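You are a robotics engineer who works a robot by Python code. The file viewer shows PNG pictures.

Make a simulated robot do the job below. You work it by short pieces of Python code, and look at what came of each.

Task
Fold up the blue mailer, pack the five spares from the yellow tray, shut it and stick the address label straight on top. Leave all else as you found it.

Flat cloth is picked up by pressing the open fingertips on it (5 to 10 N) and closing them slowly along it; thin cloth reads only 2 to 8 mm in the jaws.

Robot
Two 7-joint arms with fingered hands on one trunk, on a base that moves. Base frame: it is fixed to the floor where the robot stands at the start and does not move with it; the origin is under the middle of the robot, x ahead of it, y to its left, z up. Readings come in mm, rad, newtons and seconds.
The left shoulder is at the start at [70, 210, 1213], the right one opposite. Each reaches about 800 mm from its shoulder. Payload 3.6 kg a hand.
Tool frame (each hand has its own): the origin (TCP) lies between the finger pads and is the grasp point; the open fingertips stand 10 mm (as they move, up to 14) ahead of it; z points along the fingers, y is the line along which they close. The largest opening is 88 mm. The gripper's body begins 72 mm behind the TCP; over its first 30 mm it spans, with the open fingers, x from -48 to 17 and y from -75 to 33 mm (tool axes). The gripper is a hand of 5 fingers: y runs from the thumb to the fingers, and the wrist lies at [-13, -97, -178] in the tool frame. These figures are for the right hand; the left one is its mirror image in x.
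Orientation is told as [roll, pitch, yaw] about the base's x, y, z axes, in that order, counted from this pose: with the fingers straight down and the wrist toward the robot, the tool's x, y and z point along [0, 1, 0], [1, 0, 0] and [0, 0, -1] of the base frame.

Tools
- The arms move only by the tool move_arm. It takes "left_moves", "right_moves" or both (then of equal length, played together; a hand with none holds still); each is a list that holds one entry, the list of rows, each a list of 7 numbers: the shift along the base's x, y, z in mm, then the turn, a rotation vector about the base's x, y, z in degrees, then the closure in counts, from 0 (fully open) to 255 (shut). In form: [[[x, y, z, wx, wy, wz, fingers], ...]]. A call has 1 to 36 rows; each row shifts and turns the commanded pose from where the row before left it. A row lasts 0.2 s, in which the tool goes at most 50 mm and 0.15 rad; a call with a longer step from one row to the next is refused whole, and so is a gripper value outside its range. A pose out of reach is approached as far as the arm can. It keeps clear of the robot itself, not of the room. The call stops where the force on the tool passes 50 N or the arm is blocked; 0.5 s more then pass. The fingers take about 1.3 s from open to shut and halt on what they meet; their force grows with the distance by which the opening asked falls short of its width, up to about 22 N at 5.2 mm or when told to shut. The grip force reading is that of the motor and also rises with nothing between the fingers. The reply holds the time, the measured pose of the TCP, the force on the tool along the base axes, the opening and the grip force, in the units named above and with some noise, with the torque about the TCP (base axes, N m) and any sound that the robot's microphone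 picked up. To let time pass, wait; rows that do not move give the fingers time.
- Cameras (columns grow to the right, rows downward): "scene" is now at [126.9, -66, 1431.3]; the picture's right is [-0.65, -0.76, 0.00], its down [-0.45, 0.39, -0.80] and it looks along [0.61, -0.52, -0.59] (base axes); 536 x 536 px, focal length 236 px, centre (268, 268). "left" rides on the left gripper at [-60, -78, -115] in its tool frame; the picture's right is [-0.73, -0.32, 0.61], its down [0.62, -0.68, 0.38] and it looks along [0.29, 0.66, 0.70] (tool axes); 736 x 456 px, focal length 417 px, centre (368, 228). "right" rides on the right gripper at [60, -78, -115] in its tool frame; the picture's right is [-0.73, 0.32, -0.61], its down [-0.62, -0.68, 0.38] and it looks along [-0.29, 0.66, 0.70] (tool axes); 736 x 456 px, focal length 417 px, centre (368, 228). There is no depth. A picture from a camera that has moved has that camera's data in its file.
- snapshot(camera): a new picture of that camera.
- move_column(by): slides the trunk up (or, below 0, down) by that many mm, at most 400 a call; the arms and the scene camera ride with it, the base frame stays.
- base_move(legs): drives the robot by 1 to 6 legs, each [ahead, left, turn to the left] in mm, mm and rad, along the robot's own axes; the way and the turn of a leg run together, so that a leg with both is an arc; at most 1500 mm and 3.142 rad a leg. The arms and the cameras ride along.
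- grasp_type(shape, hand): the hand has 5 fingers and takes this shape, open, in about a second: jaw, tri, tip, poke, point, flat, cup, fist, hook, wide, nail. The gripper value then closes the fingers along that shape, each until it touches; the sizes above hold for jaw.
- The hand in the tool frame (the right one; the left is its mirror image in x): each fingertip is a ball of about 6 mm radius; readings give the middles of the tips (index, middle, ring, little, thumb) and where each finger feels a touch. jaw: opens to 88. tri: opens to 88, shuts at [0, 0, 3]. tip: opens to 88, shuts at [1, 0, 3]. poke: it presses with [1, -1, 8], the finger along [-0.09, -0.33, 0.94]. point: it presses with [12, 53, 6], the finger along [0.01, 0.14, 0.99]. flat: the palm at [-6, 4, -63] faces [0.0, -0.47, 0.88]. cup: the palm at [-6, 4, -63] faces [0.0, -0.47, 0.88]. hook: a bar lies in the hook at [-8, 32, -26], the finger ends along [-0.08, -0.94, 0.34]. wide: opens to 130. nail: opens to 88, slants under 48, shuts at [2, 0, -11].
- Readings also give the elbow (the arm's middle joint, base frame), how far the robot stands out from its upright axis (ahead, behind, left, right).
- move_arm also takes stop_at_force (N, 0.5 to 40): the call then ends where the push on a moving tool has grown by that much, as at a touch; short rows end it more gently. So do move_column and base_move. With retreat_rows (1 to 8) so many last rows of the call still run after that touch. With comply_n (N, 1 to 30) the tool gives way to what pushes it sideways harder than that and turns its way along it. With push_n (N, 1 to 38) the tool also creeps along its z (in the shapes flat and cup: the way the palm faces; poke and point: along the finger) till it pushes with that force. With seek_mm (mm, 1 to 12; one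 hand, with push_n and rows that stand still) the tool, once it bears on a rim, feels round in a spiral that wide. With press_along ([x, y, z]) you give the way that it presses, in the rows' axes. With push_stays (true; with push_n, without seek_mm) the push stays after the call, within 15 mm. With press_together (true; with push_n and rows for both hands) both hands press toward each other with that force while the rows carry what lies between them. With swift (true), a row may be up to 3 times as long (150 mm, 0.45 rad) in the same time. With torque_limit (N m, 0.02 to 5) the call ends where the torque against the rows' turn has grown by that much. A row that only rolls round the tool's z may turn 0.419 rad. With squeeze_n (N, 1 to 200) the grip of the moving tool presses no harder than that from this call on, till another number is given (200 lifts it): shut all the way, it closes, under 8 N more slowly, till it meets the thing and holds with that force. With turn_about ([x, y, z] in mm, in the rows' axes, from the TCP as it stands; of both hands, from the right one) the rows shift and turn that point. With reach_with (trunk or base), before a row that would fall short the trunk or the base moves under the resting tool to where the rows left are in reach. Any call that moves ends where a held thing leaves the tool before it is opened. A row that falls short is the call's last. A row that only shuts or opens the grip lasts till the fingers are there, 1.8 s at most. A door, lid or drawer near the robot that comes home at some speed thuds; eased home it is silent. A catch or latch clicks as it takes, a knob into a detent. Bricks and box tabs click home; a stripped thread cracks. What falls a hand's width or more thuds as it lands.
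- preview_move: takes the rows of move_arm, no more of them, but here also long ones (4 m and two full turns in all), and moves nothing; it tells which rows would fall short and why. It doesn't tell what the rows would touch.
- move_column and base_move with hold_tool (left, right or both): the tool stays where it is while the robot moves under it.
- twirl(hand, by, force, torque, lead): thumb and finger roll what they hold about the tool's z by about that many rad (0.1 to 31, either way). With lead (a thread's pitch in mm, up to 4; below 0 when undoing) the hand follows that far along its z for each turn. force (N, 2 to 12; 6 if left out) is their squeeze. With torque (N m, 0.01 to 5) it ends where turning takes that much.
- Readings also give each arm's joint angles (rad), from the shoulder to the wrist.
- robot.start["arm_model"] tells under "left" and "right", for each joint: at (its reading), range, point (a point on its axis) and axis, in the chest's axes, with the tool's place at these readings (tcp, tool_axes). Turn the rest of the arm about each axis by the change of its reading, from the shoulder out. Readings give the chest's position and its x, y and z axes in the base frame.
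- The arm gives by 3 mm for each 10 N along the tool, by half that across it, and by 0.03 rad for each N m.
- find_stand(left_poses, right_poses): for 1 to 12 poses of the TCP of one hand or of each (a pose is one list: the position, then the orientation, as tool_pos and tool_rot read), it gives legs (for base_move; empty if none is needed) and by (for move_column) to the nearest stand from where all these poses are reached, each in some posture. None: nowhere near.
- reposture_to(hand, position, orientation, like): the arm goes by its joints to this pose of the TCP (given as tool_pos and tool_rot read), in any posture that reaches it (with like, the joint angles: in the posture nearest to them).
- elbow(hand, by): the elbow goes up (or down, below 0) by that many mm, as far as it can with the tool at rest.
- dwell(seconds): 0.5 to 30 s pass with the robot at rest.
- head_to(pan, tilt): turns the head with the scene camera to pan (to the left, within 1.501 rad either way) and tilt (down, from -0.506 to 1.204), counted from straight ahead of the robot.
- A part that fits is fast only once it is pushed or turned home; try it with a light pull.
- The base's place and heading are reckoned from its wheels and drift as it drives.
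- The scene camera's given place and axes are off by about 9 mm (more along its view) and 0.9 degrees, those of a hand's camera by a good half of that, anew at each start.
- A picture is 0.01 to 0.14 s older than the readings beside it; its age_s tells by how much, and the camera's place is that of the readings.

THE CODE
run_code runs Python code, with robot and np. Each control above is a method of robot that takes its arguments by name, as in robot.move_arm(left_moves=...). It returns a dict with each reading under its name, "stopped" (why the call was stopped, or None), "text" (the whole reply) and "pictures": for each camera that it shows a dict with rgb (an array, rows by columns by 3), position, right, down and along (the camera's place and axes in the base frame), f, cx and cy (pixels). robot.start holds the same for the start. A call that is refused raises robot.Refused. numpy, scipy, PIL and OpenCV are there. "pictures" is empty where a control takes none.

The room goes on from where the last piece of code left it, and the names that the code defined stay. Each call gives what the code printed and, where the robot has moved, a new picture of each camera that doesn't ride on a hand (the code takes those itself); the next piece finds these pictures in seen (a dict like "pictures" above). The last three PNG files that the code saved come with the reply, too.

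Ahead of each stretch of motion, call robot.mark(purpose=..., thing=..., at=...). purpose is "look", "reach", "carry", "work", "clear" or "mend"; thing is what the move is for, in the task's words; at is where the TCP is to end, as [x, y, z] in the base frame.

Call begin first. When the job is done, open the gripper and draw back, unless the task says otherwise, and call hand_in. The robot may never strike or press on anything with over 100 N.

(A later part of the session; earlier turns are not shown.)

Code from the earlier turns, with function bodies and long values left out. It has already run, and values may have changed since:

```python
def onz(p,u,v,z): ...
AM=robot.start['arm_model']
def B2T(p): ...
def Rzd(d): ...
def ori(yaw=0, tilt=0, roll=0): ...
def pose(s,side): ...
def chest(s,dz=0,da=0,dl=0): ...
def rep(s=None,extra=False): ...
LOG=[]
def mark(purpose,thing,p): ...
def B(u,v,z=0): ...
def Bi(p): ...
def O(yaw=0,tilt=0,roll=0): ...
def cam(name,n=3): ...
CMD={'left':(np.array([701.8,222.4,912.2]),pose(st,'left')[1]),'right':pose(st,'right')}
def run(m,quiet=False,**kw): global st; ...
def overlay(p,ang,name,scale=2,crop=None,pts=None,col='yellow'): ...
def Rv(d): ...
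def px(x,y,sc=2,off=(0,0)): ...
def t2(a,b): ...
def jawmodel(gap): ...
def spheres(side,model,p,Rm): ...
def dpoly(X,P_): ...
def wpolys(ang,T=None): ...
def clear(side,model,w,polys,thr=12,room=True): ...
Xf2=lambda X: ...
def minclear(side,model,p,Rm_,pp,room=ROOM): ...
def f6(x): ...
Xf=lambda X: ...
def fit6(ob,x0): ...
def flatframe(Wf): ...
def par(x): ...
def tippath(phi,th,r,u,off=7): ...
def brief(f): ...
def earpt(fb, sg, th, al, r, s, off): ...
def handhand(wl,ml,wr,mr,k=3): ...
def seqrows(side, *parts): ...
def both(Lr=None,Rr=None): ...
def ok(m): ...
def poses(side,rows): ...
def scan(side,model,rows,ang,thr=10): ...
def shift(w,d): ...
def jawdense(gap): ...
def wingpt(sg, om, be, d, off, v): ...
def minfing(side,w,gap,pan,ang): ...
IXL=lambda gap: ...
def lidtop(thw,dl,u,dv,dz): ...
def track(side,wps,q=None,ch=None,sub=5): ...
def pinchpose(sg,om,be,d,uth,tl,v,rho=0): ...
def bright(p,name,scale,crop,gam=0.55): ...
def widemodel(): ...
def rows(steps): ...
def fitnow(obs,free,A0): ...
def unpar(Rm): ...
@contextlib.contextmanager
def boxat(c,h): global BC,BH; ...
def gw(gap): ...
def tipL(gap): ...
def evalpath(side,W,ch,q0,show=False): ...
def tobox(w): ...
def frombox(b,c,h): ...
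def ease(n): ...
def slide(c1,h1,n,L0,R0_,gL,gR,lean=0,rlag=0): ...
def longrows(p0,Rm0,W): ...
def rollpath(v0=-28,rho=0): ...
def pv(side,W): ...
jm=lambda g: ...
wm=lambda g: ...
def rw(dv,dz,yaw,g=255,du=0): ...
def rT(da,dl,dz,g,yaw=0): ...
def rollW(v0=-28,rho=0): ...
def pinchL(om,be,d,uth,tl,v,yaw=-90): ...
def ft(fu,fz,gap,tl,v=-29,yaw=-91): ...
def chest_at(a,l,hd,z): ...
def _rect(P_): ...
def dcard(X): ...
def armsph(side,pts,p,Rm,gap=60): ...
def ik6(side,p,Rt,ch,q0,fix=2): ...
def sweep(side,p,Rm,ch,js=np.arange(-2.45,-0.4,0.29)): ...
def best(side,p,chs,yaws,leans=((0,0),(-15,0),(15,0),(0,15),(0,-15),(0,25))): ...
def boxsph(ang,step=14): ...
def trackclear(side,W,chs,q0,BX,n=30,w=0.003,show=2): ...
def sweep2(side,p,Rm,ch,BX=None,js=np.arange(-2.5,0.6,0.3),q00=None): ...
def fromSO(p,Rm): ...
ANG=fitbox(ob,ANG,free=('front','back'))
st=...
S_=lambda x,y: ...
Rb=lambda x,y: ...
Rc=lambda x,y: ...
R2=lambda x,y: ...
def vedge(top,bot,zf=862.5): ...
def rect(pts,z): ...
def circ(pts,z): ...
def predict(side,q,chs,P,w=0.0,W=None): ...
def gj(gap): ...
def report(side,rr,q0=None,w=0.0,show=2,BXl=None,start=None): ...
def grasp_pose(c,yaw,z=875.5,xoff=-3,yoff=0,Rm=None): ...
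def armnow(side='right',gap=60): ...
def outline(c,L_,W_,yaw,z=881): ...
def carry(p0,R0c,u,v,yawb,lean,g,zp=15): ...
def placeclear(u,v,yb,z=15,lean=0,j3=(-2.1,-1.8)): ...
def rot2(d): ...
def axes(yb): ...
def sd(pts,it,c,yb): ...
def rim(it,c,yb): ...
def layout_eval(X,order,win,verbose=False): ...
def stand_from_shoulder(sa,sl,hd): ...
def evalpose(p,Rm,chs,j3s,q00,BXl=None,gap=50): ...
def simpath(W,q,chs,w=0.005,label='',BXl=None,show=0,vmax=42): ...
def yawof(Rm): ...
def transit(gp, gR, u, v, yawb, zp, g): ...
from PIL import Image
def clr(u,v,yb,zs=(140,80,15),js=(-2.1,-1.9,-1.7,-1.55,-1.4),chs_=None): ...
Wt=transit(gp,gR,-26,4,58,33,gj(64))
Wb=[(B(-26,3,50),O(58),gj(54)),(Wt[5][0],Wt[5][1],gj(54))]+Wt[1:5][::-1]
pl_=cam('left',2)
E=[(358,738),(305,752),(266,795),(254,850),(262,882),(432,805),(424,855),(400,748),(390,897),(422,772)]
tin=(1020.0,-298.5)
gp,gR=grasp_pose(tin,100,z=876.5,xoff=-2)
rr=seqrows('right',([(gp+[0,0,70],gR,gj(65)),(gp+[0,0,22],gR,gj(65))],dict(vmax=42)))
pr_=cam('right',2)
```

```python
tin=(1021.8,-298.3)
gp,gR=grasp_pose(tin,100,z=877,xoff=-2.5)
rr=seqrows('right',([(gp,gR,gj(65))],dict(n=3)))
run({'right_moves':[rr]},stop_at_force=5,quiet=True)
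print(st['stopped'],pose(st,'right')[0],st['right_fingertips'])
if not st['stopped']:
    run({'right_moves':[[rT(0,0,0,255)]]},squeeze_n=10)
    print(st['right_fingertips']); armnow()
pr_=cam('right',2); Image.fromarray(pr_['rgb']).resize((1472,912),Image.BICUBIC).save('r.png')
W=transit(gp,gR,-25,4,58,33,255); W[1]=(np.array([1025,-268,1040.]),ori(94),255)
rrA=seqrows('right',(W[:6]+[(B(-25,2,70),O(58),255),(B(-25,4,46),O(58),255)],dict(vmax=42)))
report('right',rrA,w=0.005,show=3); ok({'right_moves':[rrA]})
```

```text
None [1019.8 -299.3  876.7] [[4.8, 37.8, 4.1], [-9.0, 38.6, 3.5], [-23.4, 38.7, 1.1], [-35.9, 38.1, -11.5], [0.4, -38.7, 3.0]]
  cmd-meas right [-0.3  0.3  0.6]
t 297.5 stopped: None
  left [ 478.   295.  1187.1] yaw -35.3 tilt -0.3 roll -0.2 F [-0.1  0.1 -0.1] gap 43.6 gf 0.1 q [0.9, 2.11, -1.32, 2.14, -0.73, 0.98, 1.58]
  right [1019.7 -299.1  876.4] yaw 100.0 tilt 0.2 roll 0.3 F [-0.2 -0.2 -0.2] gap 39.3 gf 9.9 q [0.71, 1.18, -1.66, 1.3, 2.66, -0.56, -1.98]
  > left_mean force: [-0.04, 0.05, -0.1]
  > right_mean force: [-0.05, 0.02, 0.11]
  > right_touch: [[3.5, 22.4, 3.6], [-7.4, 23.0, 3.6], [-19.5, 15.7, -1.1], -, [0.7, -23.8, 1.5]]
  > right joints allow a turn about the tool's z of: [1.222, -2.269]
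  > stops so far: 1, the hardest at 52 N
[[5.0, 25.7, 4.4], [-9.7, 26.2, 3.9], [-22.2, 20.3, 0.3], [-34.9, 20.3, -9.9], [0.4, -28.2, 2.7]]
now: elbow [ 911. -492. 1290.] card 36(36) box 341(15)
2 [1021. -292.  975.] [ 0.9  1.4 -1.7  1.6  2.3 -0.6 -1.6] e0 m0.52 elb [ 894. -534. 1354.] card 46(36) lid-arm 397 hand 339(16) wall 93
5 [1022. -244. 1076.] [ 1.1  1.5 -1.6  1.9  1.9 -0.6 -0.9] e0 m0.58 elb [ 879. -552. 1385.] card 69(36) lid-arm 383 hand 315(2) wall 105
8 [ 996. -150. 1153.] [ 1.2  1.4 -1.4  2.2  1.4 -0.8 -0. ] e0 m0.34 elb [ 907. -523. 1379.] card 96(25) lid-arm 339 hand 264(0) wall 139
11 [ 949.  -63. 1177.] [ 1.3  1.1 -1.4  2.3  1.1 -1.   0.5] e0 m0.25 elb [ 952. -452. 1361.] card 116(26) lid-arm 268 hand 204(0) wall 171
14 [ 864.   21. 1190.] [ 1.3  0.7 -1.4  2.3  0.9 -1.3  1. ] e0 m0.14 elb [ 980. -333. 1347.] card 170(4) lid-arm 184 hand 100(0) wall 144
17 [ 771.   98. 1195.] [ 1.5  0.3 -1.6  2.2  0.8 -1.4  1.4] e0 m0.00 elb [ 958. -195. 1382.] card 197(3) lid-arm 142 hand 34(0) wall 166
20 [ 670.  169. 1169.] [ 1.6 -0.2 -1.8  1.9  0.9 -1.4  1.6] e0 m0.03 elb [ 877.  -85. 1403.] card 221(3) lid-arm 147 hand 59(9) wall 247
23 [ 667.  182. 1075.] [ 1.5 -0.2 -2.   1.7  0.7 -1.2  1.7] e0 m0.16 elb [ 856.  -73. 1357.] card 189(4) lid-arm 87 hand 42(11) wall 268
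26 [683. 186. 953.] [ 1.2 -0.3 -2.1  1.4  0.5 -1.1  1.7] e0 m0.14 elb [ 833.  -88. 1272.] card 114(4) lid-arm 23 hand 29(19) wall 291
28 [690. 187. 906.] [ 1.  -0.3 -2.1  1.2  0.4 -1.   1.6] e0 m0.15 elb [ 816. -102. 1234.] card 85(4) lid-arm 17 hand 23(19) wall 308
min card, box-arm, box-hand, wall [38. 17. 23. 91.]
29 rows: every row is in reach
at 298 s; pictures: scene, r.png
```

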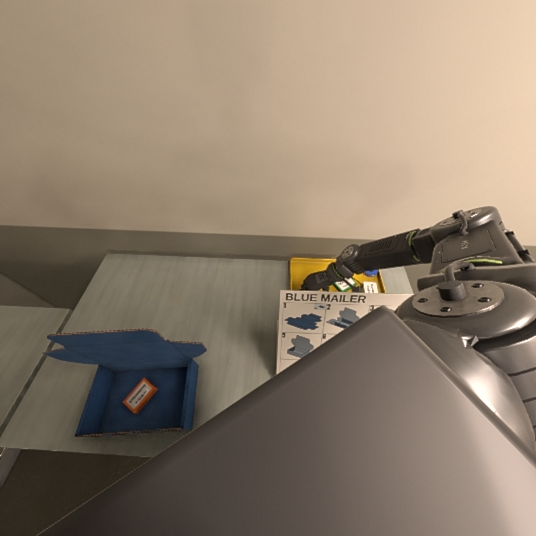

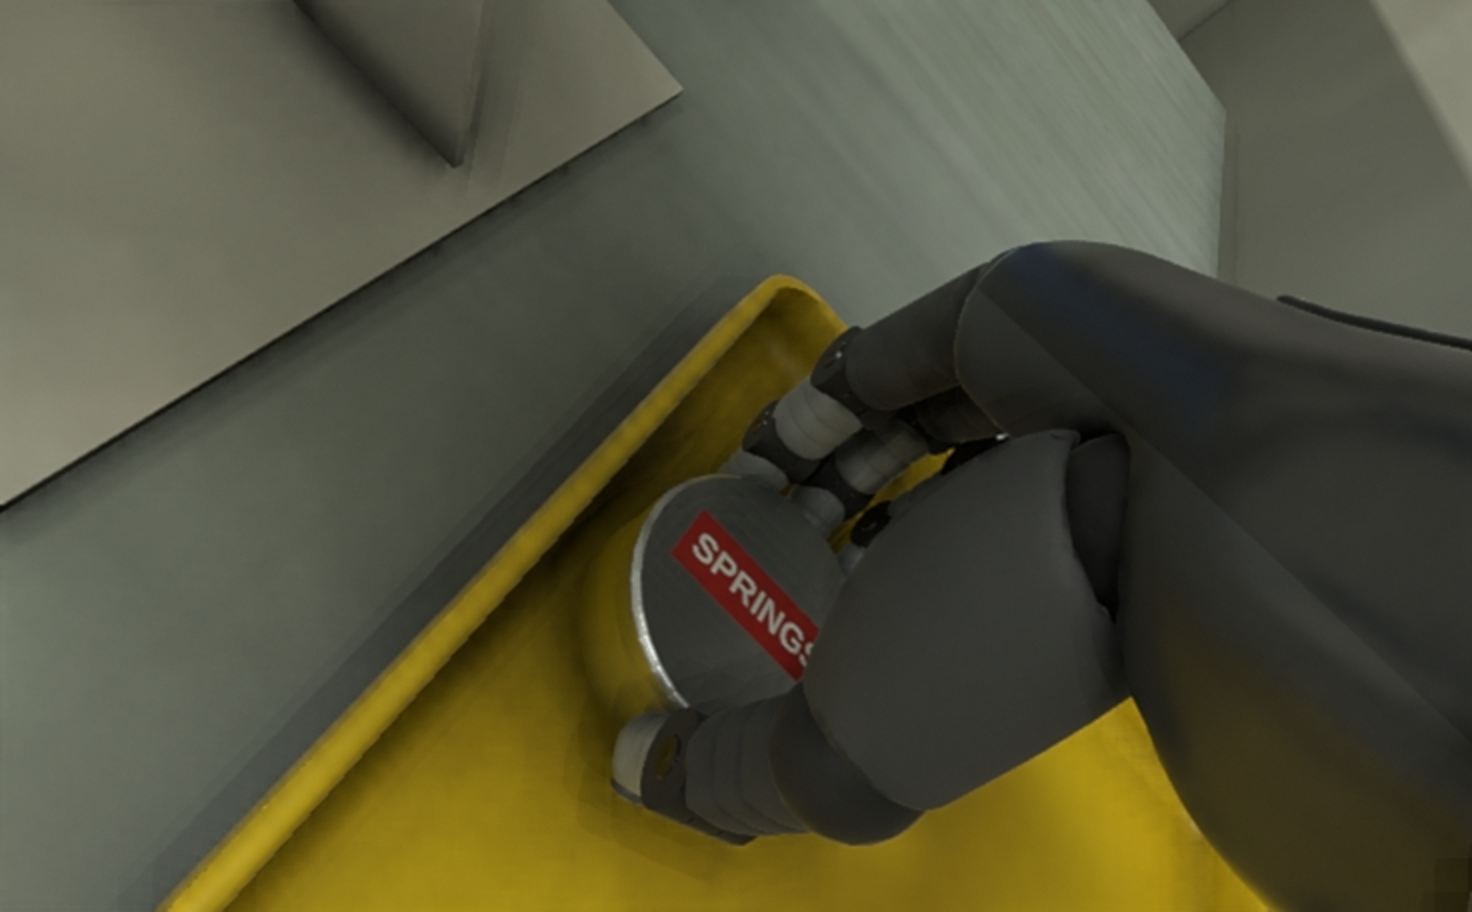

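```python
mark('carry','spare: SPRINGS tin',B(-25,4,33))
run({'right_moves':[rrA]}); armnow()
if not st['stopped'] and 30<st['right_finger_gap']:
    run({'right_moves':[rows([(0,0,-5,255),(0,0,-4,255),(0,0,-3,255),(0,0,-3,255),(0,0,-3,255)])]},stop_at_force=2.5)
    print(Bi(pose(st,'right')[0]))
pr_=cam('right',2); bright(pr_,'r.png',2,(0,0,736,456),0.8)
pl_=cam('left',2); bright(pl_,'l.png',3,(250,0,600,380),0.7)
```

```text
cmd-meas right [0.4 0.2 1.2]
t 304.7 stopped: None
  left [ 476.5  295.8 1187. ] yaw -35.3 tilt -0.2 roll -0.2 F [ 0.4  0.6 -0.4] gap 43.6 gf 0.2 q [0.92, 2.11, -1.32, 2.14, -0.74, 0.99, 1.6]
  right [689.6 186.8 904.8] yaw 64.5 tilt 0.1 roll 0.3 F [-0.1  0.4 -0.3] gap 38.4 gf 9.9 q [0.64, -0.13, -1.62, 1.24, 0.05, -1.06, 1.19]
  > right_touch: [[4.0, 21.9, 2.7], [-9.8, 22.5, 3.8], [-18.8, 15.2, -0.4], -, [-0.8, -24.2, 2.0]]
  > right joints allow a turn about the tool's z of: [0.175, -0.873]
  > stops so far: 1, the hardest at 52 N
now: elbow [ 788. -162. 1160.] card 47(4) box 13(23)
  cmd-meas right [ 0.1 -1.  -6.9]
t 306.2 stopped: stopped in row 5 (right hand): the force on the tool changed by as much as was asked; the commanded pose now lies on the row's line, as far along as the tool got
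  left [ 476.5  296.1 1186.8] yaw -35.3 tilt -0.2 roll -0.2 F [ 0.1 -0.2 -0.4] gap 43.6 gf 0.2 q [0.92, 2.11, -1.32, 2.14, -0.74, 0.99, 1.6]
  right [689.9 187.9 894.9] yaw 64.5 tilt 0.1 roll 0.3 F [-0.9 -1.   1.8] gap 39.3 gf 9.8 q [0.62, -0.15, -1.62, 1.19, 0.04, -1.03, 1.19]
  > right_touch: [[4.2, 22.1, 3.1], [-7.8, 22.4, 3.3], -, -, [0.3, -25.6, 1.8]]
  > right joints allow a turn about the tool's z of: [0.0, -0.873]
  > stops so far: 1, the hardest at 52 N
  > stopped in row 5 (right hand): the force on the tool changed by as much as was asked; the commanded pose now lies on the row's line, as far along as the tool got
[-26.    4.   34.9]
at 306 s; pictures: scene, r.png, l.png
```

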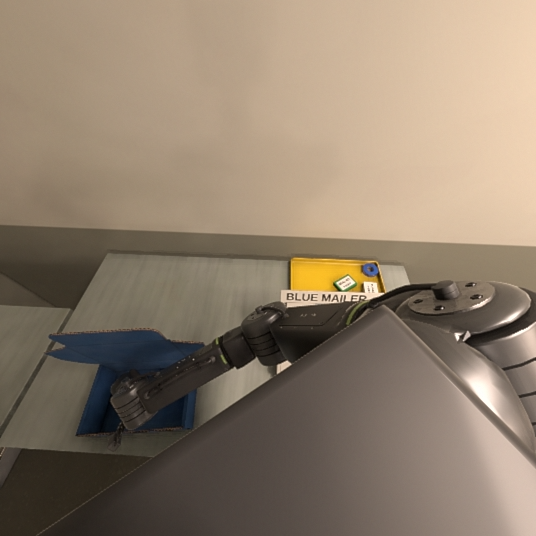

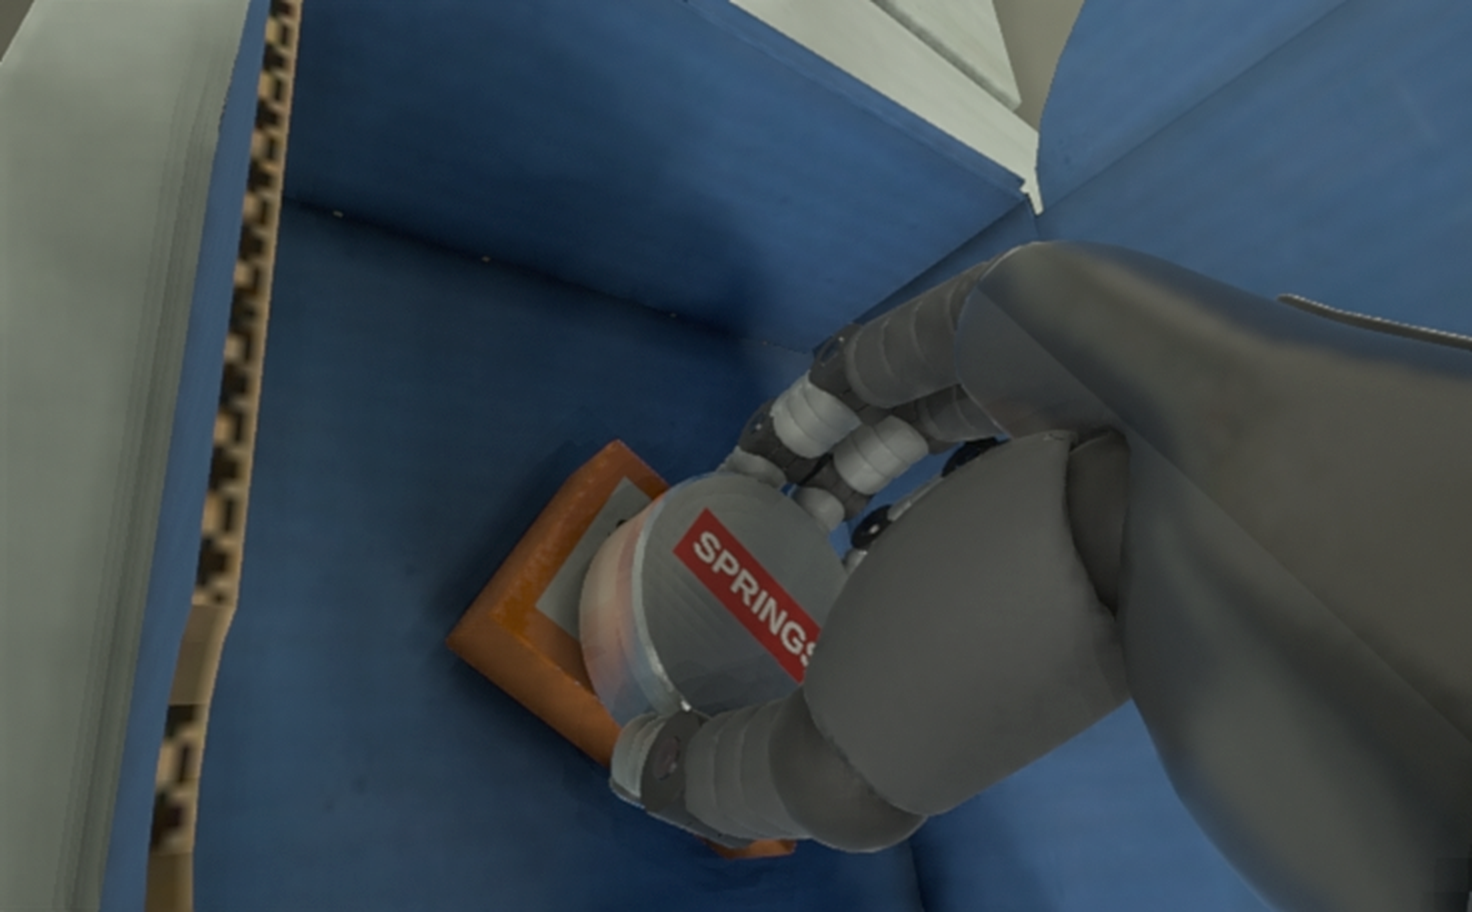

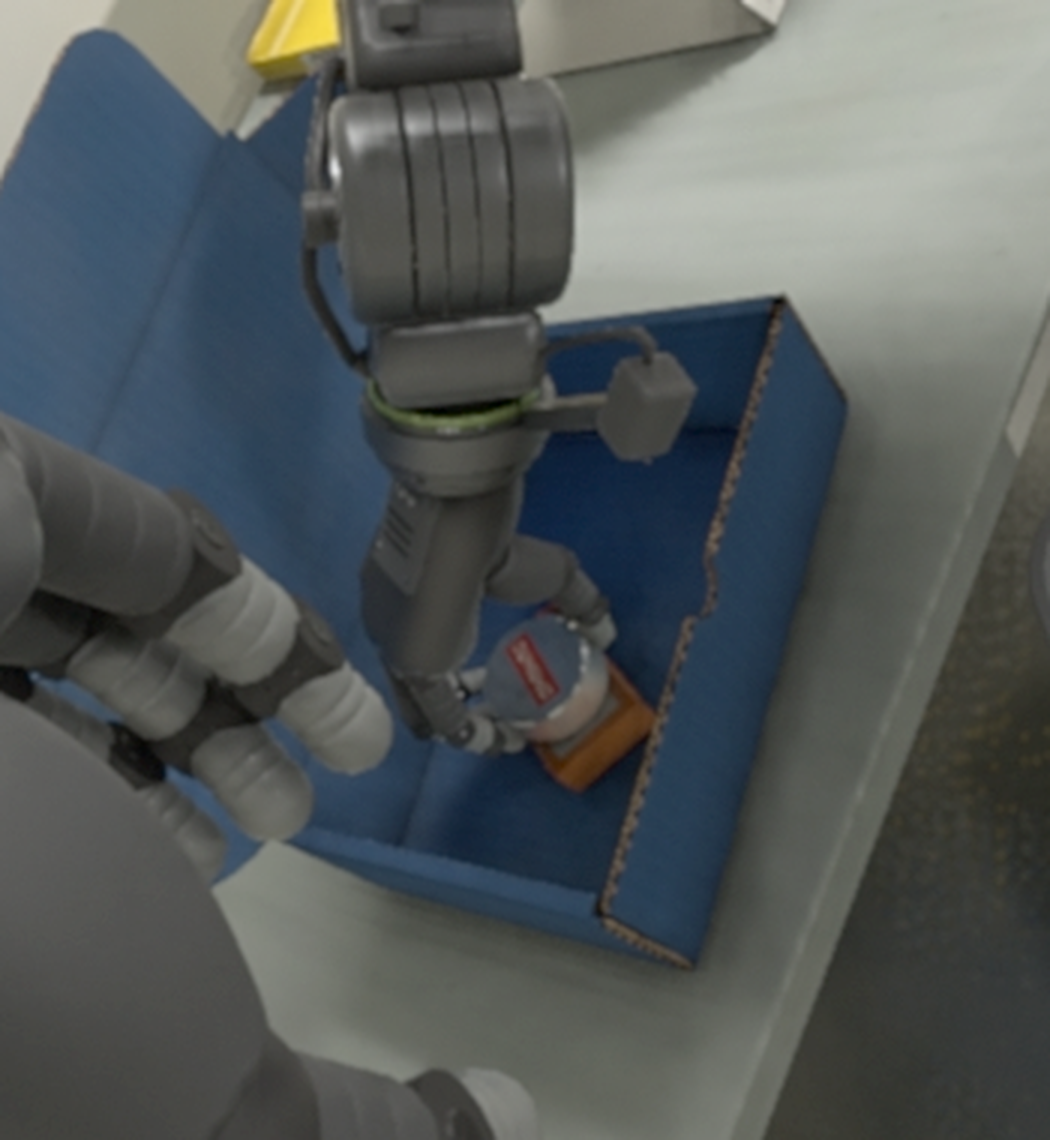

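```python
bright(pl_,'l.png',4,(540,0,736,456),0.6)
bx,by,bh=st['robot x, y, heading']; bT=B2T([bx,by,0]); hdT=np.degrees(np.arctan2(*chest(st)[1][:2,0][::-1])); print(bT,hdT)
for z in (100,150,200,250,300):
    out=[]
    for x,y in [(1192,385),(1215,322),(1300,275),(1470,212),(1245,535),(1290,612),(1370,635),(1470,625)]:
        P=onz(pl_,*px(x,y),z); out.append(np.round((Rzd(-hdT)@(P-bT))[:2]))
    print(z,[tuple(int(v) for v in o) for o in out])
for x,y in [(1385,205),(1420,205),(1410,195)]: print('leg foot',onz(pl_,*px(x,y),0))
print(robot.start.keys())
```

```text
[ 502.8 -185.3    0. ] 34.74365122478982
100 [(208, -206), (150, -291), (33, -312), (-158, -303), (218, 30), (205, 140), (138, 186), (49, 197)]
150 [(207, -178), (151, -260), (38, -279), (-145, -271), (216, 48), (203, 153), (140, 197), (54, 208)]
200 [(205, -150), (152, -228), (44, -247), (-131, -240), (214, 66), (202, 167), (141, 209), (59, 219)]
250 [(204, -122), (153, -197), (50, -215), (-117, -208), (213, 84), (201, 180), (142, 220), (64, 230)]
300 [(202, -95), (153, -166), (56, -183), (-103, -176), (211, 102), (199, 194), (144, 232), (69, 241)]
leg foot [ 658.9 -605.2    0. ]
leg foot [ 617.7 -604.8    0. ]
leg foot [ 633.2 -621.9    0. ]
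dict_keys(['stopped', 'text', 'time_s', 'left_tool_pos', 'left_tool_rot', 'left_contact_force', 'left_wrist_torque', 'left_finger_gap', 'left_grasp_force', 'left_shape', 'left_fingertips', 'left_joint angles', 'left_elbow', 'right_tool_pos', 'right_tool_rot', 'right_contact_force', 'right_wrist_torque', 'right_finger_gap', 'right_grasp_force', 'right_shape', 'right_fingertips', 'right_joint angles', 'right_elbow', 'trunk travel left (down, up)', 'robot x, y, heading', 'stands out', 'chest position', 'chest axes', 'head pan, tilt', 'pictures', 'arm_model'])
at 306 s; pictures: l.png
```

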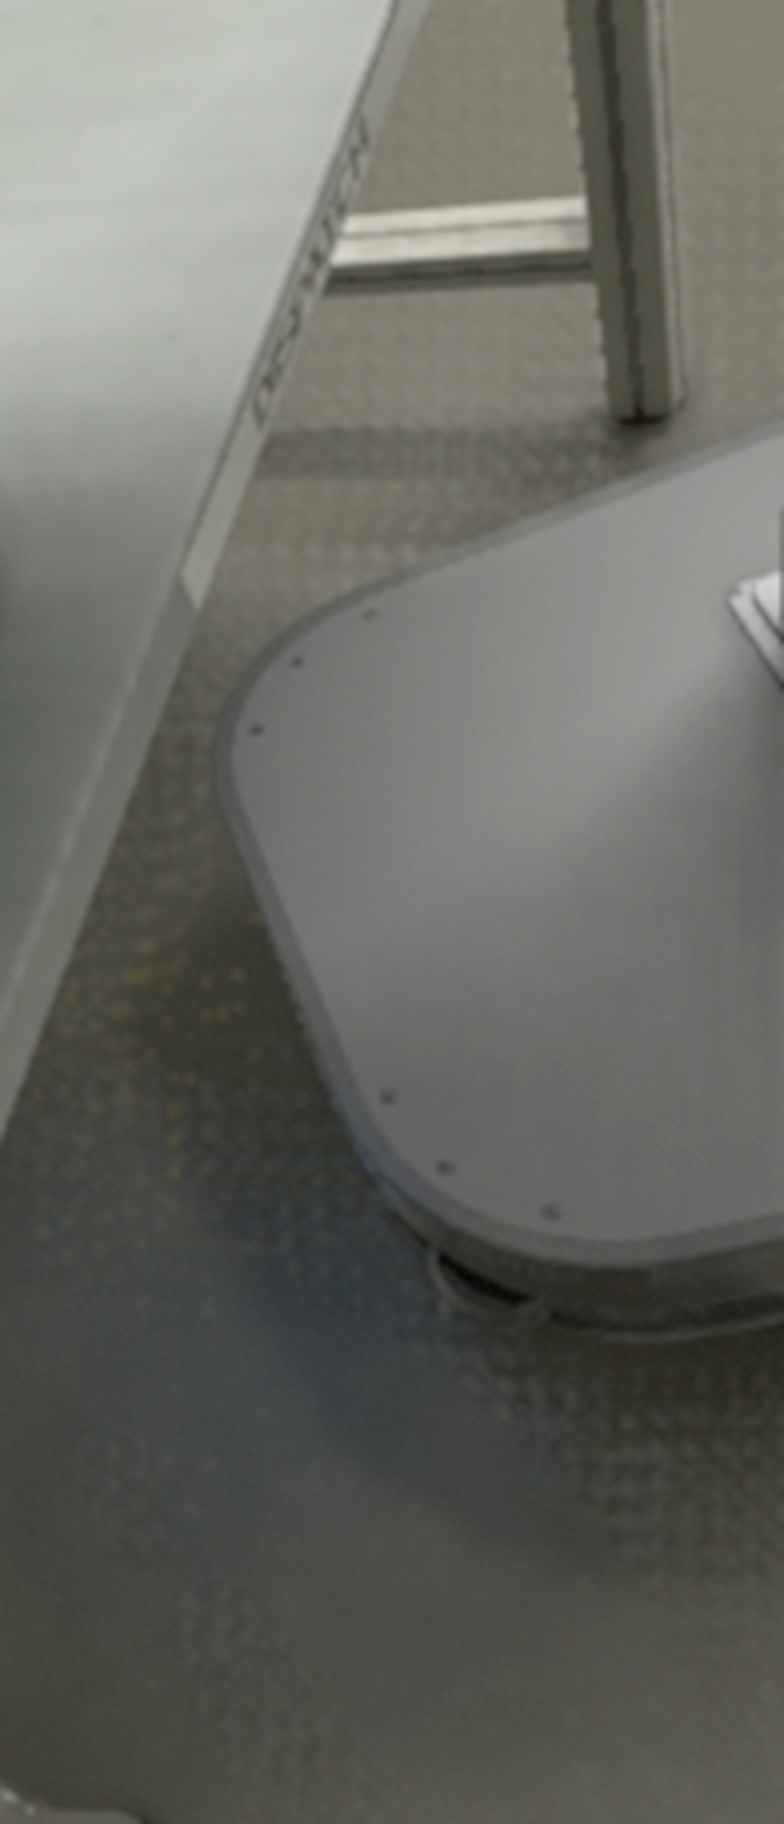

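```python
print(AM['right']['range'])
P3={'green':grasp_pose((1077.7,-412.3),35,877,-4),'white':grasp_pose((1052.3,-497.6),87,877,-4),'tape':grasp_pose((1131,-503),-30,874,0)}
for sa,sl,hd in [(675,-377,35),(675,-392,35),(690,-392,35),(660,-392,35),(675,-392,42)]:
    s=stand_from_shoulder(sa,sl,hd); ch_=chest_at(*s); print('STAND',np.round(s))
    for u,v in [(50,3)]:
        clr(u,v,58,chs_=ch_,js=(-1.9,-1.7,-1.55,-1.4))
    for k,(p,Rm) in P3.items():
        o=sweep2('right',p,Rm,ch_,None,js=np.arange(-2.5,-0.9,0.25),q00=np.array([1.0,1.2,-2.0,1.5,0.5 if k!='white' else 2.5,-0.6,1.5 if k!='white' else -1.8]))
        print('   ',k,' | '.join('%.1f:c%d m%.1f j6 %.1f'%(x[0][2],x[1],x[4],x[0][5]) for x in o))
```

```text
[[-1.15192, 2.96706], [-0.40143, 2.56563], [-2.56563, 2.56563], [0.03491, 2.51327], [-2.86234, 2.86234], [-1.41372, 1.41372], [-3.00197, 3.00197]]
STAND [ 500. -245.   35. 1403.]
   z140  69/ 71/ 35   31/ 71/ 35   28/ 71/ 35   43/ 71/ 35  j2 -0.07
   z 80  40/ 52/ 12   25/ 52/ 12   31/ 52/ 12   45/ 53/ 12  j2 -0.06
   z 15  40/ 30/ 14   43/ 30/ 14   51/ 30/ 14   64/ 30/ 14  j2 -0.11
    green -2.5:c38 m0.1 j6 -0.4 | -2.2:c33 m0.3 j6 -0.3 | -2.0:c28 m0.5 j6 -0.3 | -1.8:c24 m0.7 j6 -0.2 | -1.5:c18 m1.0 j6 -0.2 | -1.2:c11 m1.1 j6 -0.2 | -1.0:c3 m1.1 j6 -0.2
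    white -1.0:c24 m0.2 j6 -0.8
    tape -2.5:c67 m0.1 j6 -0.6 | -2.2:c60 m0.3 j6 -0.6 | -2.0:c52 m0.6 j6 -0.7 | -1.8:c45 m0.7 j6 -0.7 | -1.5:c37 m0.7 j6 -0.7 | -1.2:c28 m0.7 j6 -0.7 | -1.0:c16 m0.6 j6 -0.8
STAND [ 500. -260.   35. 1403.]
   z140  75/ 71/ 35   39/ 71/ 35   35/ 71/ 35   49/ 71/ 35  j2 -0.11
   z 80  48/ 52/ 12   33/ 52/ 12   38/ 52/ 12   52/ 52/ 12  j2 -0.10
   z 15  51/ 30/ 14   53/ 30/ 14   60/ 30/ 14   71/ 30/ 14  j2 -0.16
    green -2.5:c38 m0.1 j6 -0.4 | -2.2:c35 m0.3 j6 -0.3 | -2.0:c29 m0.6 j6 -0.3 | -1.8:c24 m0.8 j6 -0.2 | -1.5:c18 m1.1 j6 -0.2 | -1.2:c11 m1.1 j6 -0.2 | -1.0:c2 m1.1 j6 -0.2
    white -1.2:c33 m0.0 j6 -0.8 | -1.0:c24 m0.2 j6 -0.8
    tape -2.5:c68 m0.1 j6 -0.6 | -2.2:c61 m0.3 j6 -0.7 | -2.0:c53 m0.6 j6 -0.7 | -1.8:c45 m0.7 j6 -0.7 | -1.5:c38 m0.7 j6 -0.8 | -1.2:c27 m0.6 j6 -0.8 | -1.0:c15 m0.6 j6 -0.8
STAND [ 515. -260.   35. 1403.]
   z140  69/ 71/ 35   33/ 71/ 35   29/ 71/ 35   45/ 71/ 35  j2 -0.14
   z 80  41/ 52/ 12   26/ 52/ 12   32/ 52/ 12   47/ 52/ 12  j2 -0.13
   z 15  44/ 30/ 14   47/ 30/ 14   54/ 30/ 14   66/ 30/ 14  j2 -0.18
    green -2.5:c38 m0.1 j6 -0.4 | -2.2:c38 m0.3 j6 -0.4 | -2.0:c33 m0.6 j6 -0.3 | -1.8:c28 m0.8 j6 -0.3 | -1.5:c24 m1.0 j6 -0.2 | -1.2:c16 m1.0 j6 -0.2 | -1.0:c8 m1.0 j6 -0.2
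    white -1.0:c33 m0.1 j6 -0.7
    tape -2.5:c72 m0.1 j6 -0.7 | -2.2:c66 m0.3 j6 -0.7 | -2.0:c58 m0.6 j6 -0.7 | -1.8:c51 m0.6 j6 -0.8 | -1.5:c43 m0.6 j6 -0.8 | -1.2:c34 m0.6 j6 -0.8 | -1.0:c22 m0.6 j6 -0.8
STAND [ 485. -260.   35. 1403.]
   z140  81/ 71/ 35   46/ 71/ 35   41/ 71/ 35   53/ 71/ 35  j2 -0.09
   z 80  55/ 52/ 12   41/ 52/ 12   45/ 52/ 12   57/ 52/ 12  j2 -0.08
   z 15  58/ 30/ 14   60/ 30/ 14   67/ 30/ 14   77/ 30/ 14  j2 -0.14
    green -2.5:c37 m0.1 j6 -0.4 | -2.2:c31 m0.3 j6 -0.3 | -2.0:c25 m0.6 j6 -0.2 | -1.8:c20 m0.8 j6 -0.2 | -1.5:c13 m1.1 j6 -0.2 | -1.2:c5 m1.1 j6 -0.2 | -1.0:c-3 m1.1 j6 -0.2
    white -1.2:c25 m0.1 j6 -0.8 | -1.0:c16 m0.2 j6 -0.9
    tape -2.5:c63 m0.1 j6 -0.6 | -2.2:c55 m0.3 j6 -0.6 | -2.0:c47 m0.6 j6 -0.7 | -1.8:c40 m0.7 j6 -0.7 | -1.5:c32 m0.7 j6 -0.7 | -1.2:c21 m0.7 j6 -0.8 | -1.0:c8 m0.6 j6 -0.8
STAND [ 485. -282.   42. 1403.]
   z140  87/ 71/ 35   49/ 71/ 35   34/ 71/ 35   39/ 71/ 35  j2 -0.02
   z 80  57/ 52/ 12   36/ 52/ 12   34/ 52/ 12   42/ 52/ 12  j2 -0.02
   z 15  53/ 30/ 14   51/ 30/ 14   55/ 30/ 14   63/ 30/ 14  j2 -0.09
    green -2.5:c38 m0.1 j6 -0.4 | -2.2:c38 m0.3 j6 -0.4 | -2.0:c34 m0.5 j6 -0.3 | -1.8:c30 m0.6 j6 -0.3 | -1.5:c26 m0.8 j6 -0.2 | -1.2:c22 m1.0 j6 -0.2 | -1.0:c15 m1.1 j6 -0.2
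    white 
    tape -2.5:c70 m0.1 j6 -0.6 | -2.2:c65 m0.3 j6 -0.6 | -2.0:c58 m0.6 j6 -0.7 | -1.8:c52 m0.7 j6 -0.7 | -1.5:c46 m0.7 j6 -0.7 | -1.2:c40 m0.7 j6 -0.8 | -1.0:c30 m0.6 j6 -0.8
at 306 s; pictures: none, as the robot has not moved
```

```python
s=stand_from_shoulder(680,-392,35); ch_=chest_at(*s); print(s)
for yw in (72,80,87):
    p,Rm=grasp_pose((1052.3,-497.6),yw,877,-4)
    for nm,q00 in (('neg',[0.3,1.2,-1.1,1.5,2.6,-0.7,-1.8]),('pos',[1.0,1.2,-2.0,1.5,0,0.7,1.2])):
        o=sweep2('right',p,Rm,ch_,None,js=np.arange(-2.5,-0.4,0.25),q00=np.array(q00))
        print(yw,nm,' | '.join('%.1f:c%d j5 %.1f j6 %.1f'%(x[0][2],x[1],x[0][4],x[0][5]) for x in o))
qb=np.array([0.62,-0.15,-1.62,1.19,0.04,-1.03,1.19])
for k,c,yw in (('green',(1077.7,-412.3),35),('white',(1052.3,-497.6),82),('tape',(1131,-503),-30)):
    gp,gR=grasp_pose(c,yw,877,-4)
    W=transit(gp,gR,50,3,58,15,gj(62))
    Wb=W[::-1]+[(gp,gR,gj(62))]
    q=ik6('right',W[-1][0],W[-1][1],ch_,qb)[0]
    q2=simpath(Wb,q,ch_,w=0.005,label=k+' out',show=3)
    simpath([(gp,gR,255)]+W,q2,ch_,w=0.005,label=k+' back')
```

```text
(np.float64(505.2312653185702), np.float64(-260.0870386282986), 35, 1403)
72 neg -0.8:c9 j5 2.7 j6 -0.6 | -0.5:c0 j5 2.5 j6 -0.6
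72 pos -2.5:c26 j5 0.8 j6 0.6 | -2.2:c26 j5 0.6 j6 0.6 | -2.0:c26 j5 0.4 j6 0.6 | -1.8:c26 j5 0.3 j6 0.5 | -1.5:c26 j5 0.1 j6 0.5 | -1.2:c24 j5 -0.1 j6 0.5 | -1.0:c18 j5 -0.2 j6 0.5 | -0.8:c9 j5 -0.4 j6 0.6 | -0.5:c0 j5 -0.7 j6 0.6
80 neg -1.0:c23 j5 2.8 j6 -0.7 | -0.8:c14 j5 2.6 j6 -0.7 | -0.5:c3 j5 2.4 j6 -0.7
80 pos -2.5:c34 j5 0.6 j6 0.7 | -2.2:c34 j5 0.5 j6 0.7 | -2.0:c34 j5 0.3 j6 0.7 | -1.8:c34 j5 0.1 j6 0.6 | -1.5:c34 j5 -0.0 j6 0.6 | -1.2:c30 j5 -0.2 j6 0.7 | -1.0:c23 j5 -0.3 j6 0.7 | -0.8:c15 j5 -0.5 j6 0.7 | -0.5:c3 j5 -0.7 j6 0.7
87 neg -1.2:c35 j5 2.9 j6 -0.8 | -1.0:c27 j5 2.7 j6 -0.8 | -0.8:c16 j5 2.5 j6 -0.8 | -0.5:c3 j5 2.3 j6 -0.9
87 pos -2.5:c42 j5 0.6 j6 0.8 | -2.2:c42 j5 0.4 j6 0.8 | -2.0:c42 j5 0.2 j6 0.7 | -1.8:c42 j5 0.0 j6 0.7 | -1.5:c42 j5 -0.1 j6 0.7 | -1.2:c35 j5 -0.3 j6 0.8 | -1.0:c27 j5 -0.4 j6 0.8 | -0.8:c16 j5 -0.6 j6 0.8 | -0.5:c3 j5 -0.8 j6 0.9
    0 [697. 112. 896.] [ 0.6 -0.1 -1.6  1.2  0.  -1.   1.2] elb [ 782. -235. 1159.] [ 47.  51.  15. 342.  27.  -0.] 4 2
    3 [ 678.  110. 1009.] [ 0.7 -0.1 -1.5  1.6  0.1 -1.4  1.1] elb [ 807. -227. 1176.] [ 34.  73.  33. 317.   3.  -0.] 4 6
    6 [ 672.  114. 1135.] [ 1.4 -0.2 -1.7  1.8  0.7 -1.4  1.5] elb [ 871. -159. 1339.] [150. 127.  39. 253.   0.  -7.] 4 6
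    9 [ 738.   93. 1191.] [ 1.6  0.  -1.7  1.9  0.9 -1.3  1.5] elb [ 917. -196. 1415.] [224. 147.  31. 207.   7.  -0.] 3 6
    12 [ 834.   33. 1192.] [ 1.7  0.4 -1.8  2.1  0.9 -1.2  1.5] elb [ 968. -287. 1432.] [193. 168.  81. 156.  20.  -0.] 25 6
    15 [ 917.  -55. 1182.] [ 1.7  0.7 -1.9  2.2  0.9 -1.1  1.3] elb [ 987. -405. 1429.] [ 96. 237. 182. 137.  30.  -0.] 25 4
    18 [ 984. -148. 1166.] [ 1.7  1.1 -1.9  2.3  0.9 -0.9  1.1] elb [ 962. -517. 1413.] [ 67. 321. 263. 139.  25.  -0.] 25 4
    21 [1038. -242. 1124.] [ 1.6  1.4 -2.   2.2  0.9 -0.8  0.8] elb [ 914. -592. 1394.] [ 99. 380. 336.  84.  33.  -0.] 36 4
    24 [1070. -330. 1054.] [ 1.4  1.5 -2.   2.   0.8 -0.5  0.8] elb [ 885. -622. 1386.] [ 63. 432. 385.  51.  51.  -0.] 36 4
    27 [1075. -401.  961.] [ 1.1  1.5 -2.   1.8  0.1 -0.3  1.5] elb [ 890. -614. 1366.] [ 49. 470. 424.  46.  60.  -0.] 36 3
    30 [1075. -409.  877.] [ 0.6  1.3 -1.6  1.5 -0.5 -0.2  2.1] elb [ 898. -586. 1304.] [ 25. 470. 427.  46.  92.  -0.] 8 3
green out 31 rows; card,lid-arm,hand,wall,margin,-err [ 25.  51.  14.  46.   0. -21.] q [ 0.6  1.3 -1.6  1.5 -0.5 -0.2  2.1] elb [ 898. -586. 1304.]
green back 31 rows; card,lid-arm,hand,wall,margin,-err [30. 30. 12. 46.  5. -0.] q [ 0.9 -0.3 -2.1  1.1  0.3 -0.9  1.6] elb [ 803. -182. 1214.]
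    0 [697. 112. 896.] [ 0.6 -0.1 -1.6  1.2  0.  -1.   1.2] elb [ 782. -235. 1159.] [ 47.  51.  15. 342.  27.  -0.] 4 2
    3 [ 678.  110. 1008.] [ 0.7 -0.1 -1.5  1.6  0.1 -1.4  1.1] elb [ 807. -227. 1176.] [ 34.  73.  33. 317.   3.  -0.] 4 6
    6 [ 672.  114. 1133.] [ 1.4 -0.2 -1.7  1.8  0.7 -1.4  1.5] elb [ 870. -159. 1336.] [147. 126.  38. 254.   0.  -7.] 4 6
    9 [ 735.   94. 1191.] [ 1.6  0.  -1.7  1.9  0.9 -1.3  1.5] elb [ 917. -195. 1413.] [222. 146.  31. 207.   9.  -0.] 3 6
    12 [ 834.   36. 1192.] [ 1.7  0.4 -1.8  2.1  0.9 -1.1  1.3] elb [ 971. -294. 1428.] [192. 169.  77. 153.  27.  -0.] 25 6
    15 [ 922.  -49. 1182.] [ 1.7  0.8 -1.9  2.2  1.  -0.9  1. ] elb [ 987. -416. 1423.] [100. 244. 176. 137.  35.  -0.] 25 4
    18 [ 982. -143. 1166.] [ 1.7  1.1 -1.9  2.2  1.1 -0.8  0.6] elb [ 958. -524. 1410.] [ 74. 330. 251. 147.  32.  -0.] 25 4
    21 [1014. -248. 1139.] [ 1.6  1.5 -1.9  2.2  1.3 -0.7  0.1] elb [ 900. -608. 1396.] [ 97. 398. 320. 117.  35.  -0.] 25 4
    24 [1035. -358. 1092.] [ 1.5  1.7 -2.   2.   1.8 -0.6 -0.6] elb [ 845. -652. 1394.] [ 77. 470. 404.  96.  52.  -0.] 36 4
    27 [1045. -444. 1028.] [ 1.5  1.7 -2.2  1.7  2.3 -0.5 -1.4] elb [ 840. -655. 1390.] [ 49. 470. 470.  88.  41.  -0.] 36 3
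    30 [1048. -497.  925.] [ 0.9  1.4 -1.9  1.2  2.9 -0.6 -2.2] elb [ 891. -610. 1349.] [ 43. 470. 516.  88.   0. -32.] 36 5
white out 33 rows; card,lid-arm,hand,wall,margin,-err [ 29.  51.  14.  87.   0. -32.] q [ 0.2  1.3 -1.1  1.1  2.9 -0.7 -2.1] elb [ 872. -604. 1289.]
white back 32 rows; card,lid-arm,hand,wall,margin,-err [  39.  264.   12.   87.    0. -556.] q [-1.2  2.6  1.   2.4  2.9  1.4 -1.5] elb [ 971. -366. 1501.]
    0 [697. 112. 898.] [ 0.6 -0.1 -1.6  1.2  0.  -1.   1.2] elb [ 783. -235. 1159.] [ 47.  52.  15. 341.  27.  -0.] 4 2
    3 [ 677.  110. 1021.] [ 0.7 -0.1 -1.5  1.6  0.2 -1.4  1.1] elb [ 810. -224. 1180.] [ 34.  74.  31. 314.   0.  -1.] 4 6
    6 [ 672.  114. 1151.] [ 1.4 -0.2 -1.7  1.8  0.8 -1.4  1.6] elb [ 872. -155. 1362.] [174. 138.  42. 252.   0.  -3.] 4 6
    9 [ 768.   80. 1195.] [ 1.7  0.1 -1.7  1.9  0.9 -1.3  1.6] elb [ 932. -215. 1425.] [230. 149.  37. 192.   8.  -0.] 3 6
    12 [ 866.    6. 1189.] [ 1.7  0.4 -1.8  2.1  0.9 -1.3  1.6] elb [ 974. -306. 1440.] [164. 181. 116. 150.  12.  -0.] 25 6
    15 [ 950.  -93. 1175.] [ 1.8  0.8 -2.   2.3  0.8 -1.2  1.6] elb [ 985. -423. 1436.] [ 73. 258. 208. 139.  17.  -0.] 25 6
    18 [1006. -197. 1154.] [ 1.7  1.2 -2.   2.3  0.7 -1.2  1.6] elb [ 956. -529. 1414.] [ 72. 330. 285. 117.  19.  -0.] 25 4
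    21 [1043. -317. 1113.] [ 1.6  1.5 -2.   2.3  0.6 -1.1  1.5] elb [ 890. -618. 1392.] [ 93. 397. 346.  84.  21.  -0.] 26 4
    24 [1077. -419. 1055.] [ 1.4  1.6 -2.1  2.1  0.5 -0.9  1.6] elb [ 857. -644. 1390.] [ 84. 457. 413.  56.  41.  -0.] 12 4
    27 [1126. -491.  965.] [ 1.2  1.4 -2.1  1.7  0.4 -0.8  2.1] elb [ 902. -603. 1367.] [ 76. 470. 480.   9.  47.  -0.] 9 3
    30 [1133. -500.  877.] [ 0.9  1.2 -2.   1.3  0.4 -0.7  2.3] elb [ 926. -551. 1308.] [ 58. 470. 493.   4.  55.  -0.] 7 3
tape out 31 rows; card,lid-arm,hand,wall,margin,-err [ 34.  52.  15.   4.   0. -20.] q [ 0.9  1.2 -2.   1.3  0.4 -0.7  2.3] elb [ 926. -551. 1308.]
tape back 33 rows; card,lid-arm,hand,wall,margin,-err [59. 30. 12.  4.  0. -1.] q [ 0.9 -0.3 -2.1  1.1  0.3 -0.9  1.6] elb [ 803. -180. 1217.]
at 306 s; pictures: none, as the robot has not moved
```

```python
mark('clear','spare: SPRINGS tin',B(-20,-22,305))
run({'right_moves':[rows([(0,0,0.5,gj(58))])]},quiet=True)
rr=seqrows('right',([(B(-25,2,70),O(58),gj(58)),(B(-25,-16,140),O(58),gj(60)),(B(-20,-22,305),O(58),gj(64))],dict(vmax=42)))
if ok({'right_moves':[rr]}):
    run({'right_moves':[rr]}); armnow()
pl0=cam('left',3); ps0=cam('scene',3); pr0=cam('right',3)
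if not st['stopped']:
    d=Rzd(-hdT)@np.array([3,-75,0.]); print(d)
    mark('reach','spare: SEAL KIT box',np.array([1075,-409,877.]))
    st=robot.base_move(legs=[[float(d[0]),float(d[1]),0.0]]); LOG.append(st); rep()
    for k in ('left','right'): CMD[k]=pose(st,k)
    print(B2T(st['robot x, y, heading'][:2]+[0]),Bi(CMD['right'][0])); armnow()
pr_=cam('right',3); overlay(pr_,ANG,'r.png',2)
pl_=cam('left',3); overlay(pl_,ANG,'l.png',2)
```

```text
7 rows: every row is in reach
  cmd-meas right [ 0.2  3.1 -0.3]
t 309.9 stopped: None
  left [ 476.5  295.9 1186.8] yaw -35.3 tilt -0.2 roll -0.2 F [-0.2 -0.2 -0.3] gap 43.6 gf 0.0 q [0.92, 2.11, -1.34, 2.14, -0.74, 0.98, 1.59]
  right [ 664.4  176.1 1165.3] yaw 63.8 tilt -0.3 roll 0.0 F [ 0.3  0.6 -1.4] gap 62.6 gf 0.0 q [1.55, -0.2, -1.75, 1.84, 0.86, -1.41, 1.64]
  > right joints allow a turn about the tool's z of: [0.349, -2.443]
  > stops so far: 1, the hardest at 52 N
now: elbow [ 875.  -79. 1394.] card 220(3) box 47(22)
[-40.3 -63.3   0. ]
t 311.9 stopped: None
  left [ 479.3  224.3 1186.2] yaw -35.3 tilt -0.1 roll -0.3 F [-0.3 -0.   0.3] gap 43.6 gf 0.0 q [0.92, 2.11, -1.33, 2.14, -0.74, 0.98, 1.59]
  right [ 665.8  104.8 1165. ] yaw 63.9 tilt -0.2 roll -0.5 F [-0.2  0.  -0.5] gap 62.6 gf 0.1 q [1.56, -0.2, -1.76, 1.84, 0.85, -1.42, 1.65]
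  > stops so far: 1, the hardest at 52 N
[ 504.5 -265.7    0. ] [ 54.1 -28.9 305. ]
now: elbow [ 875. -153. 1396.] card 209(4) box 53(22)
at 312 s; pictures: scene, r.png, l.png
```

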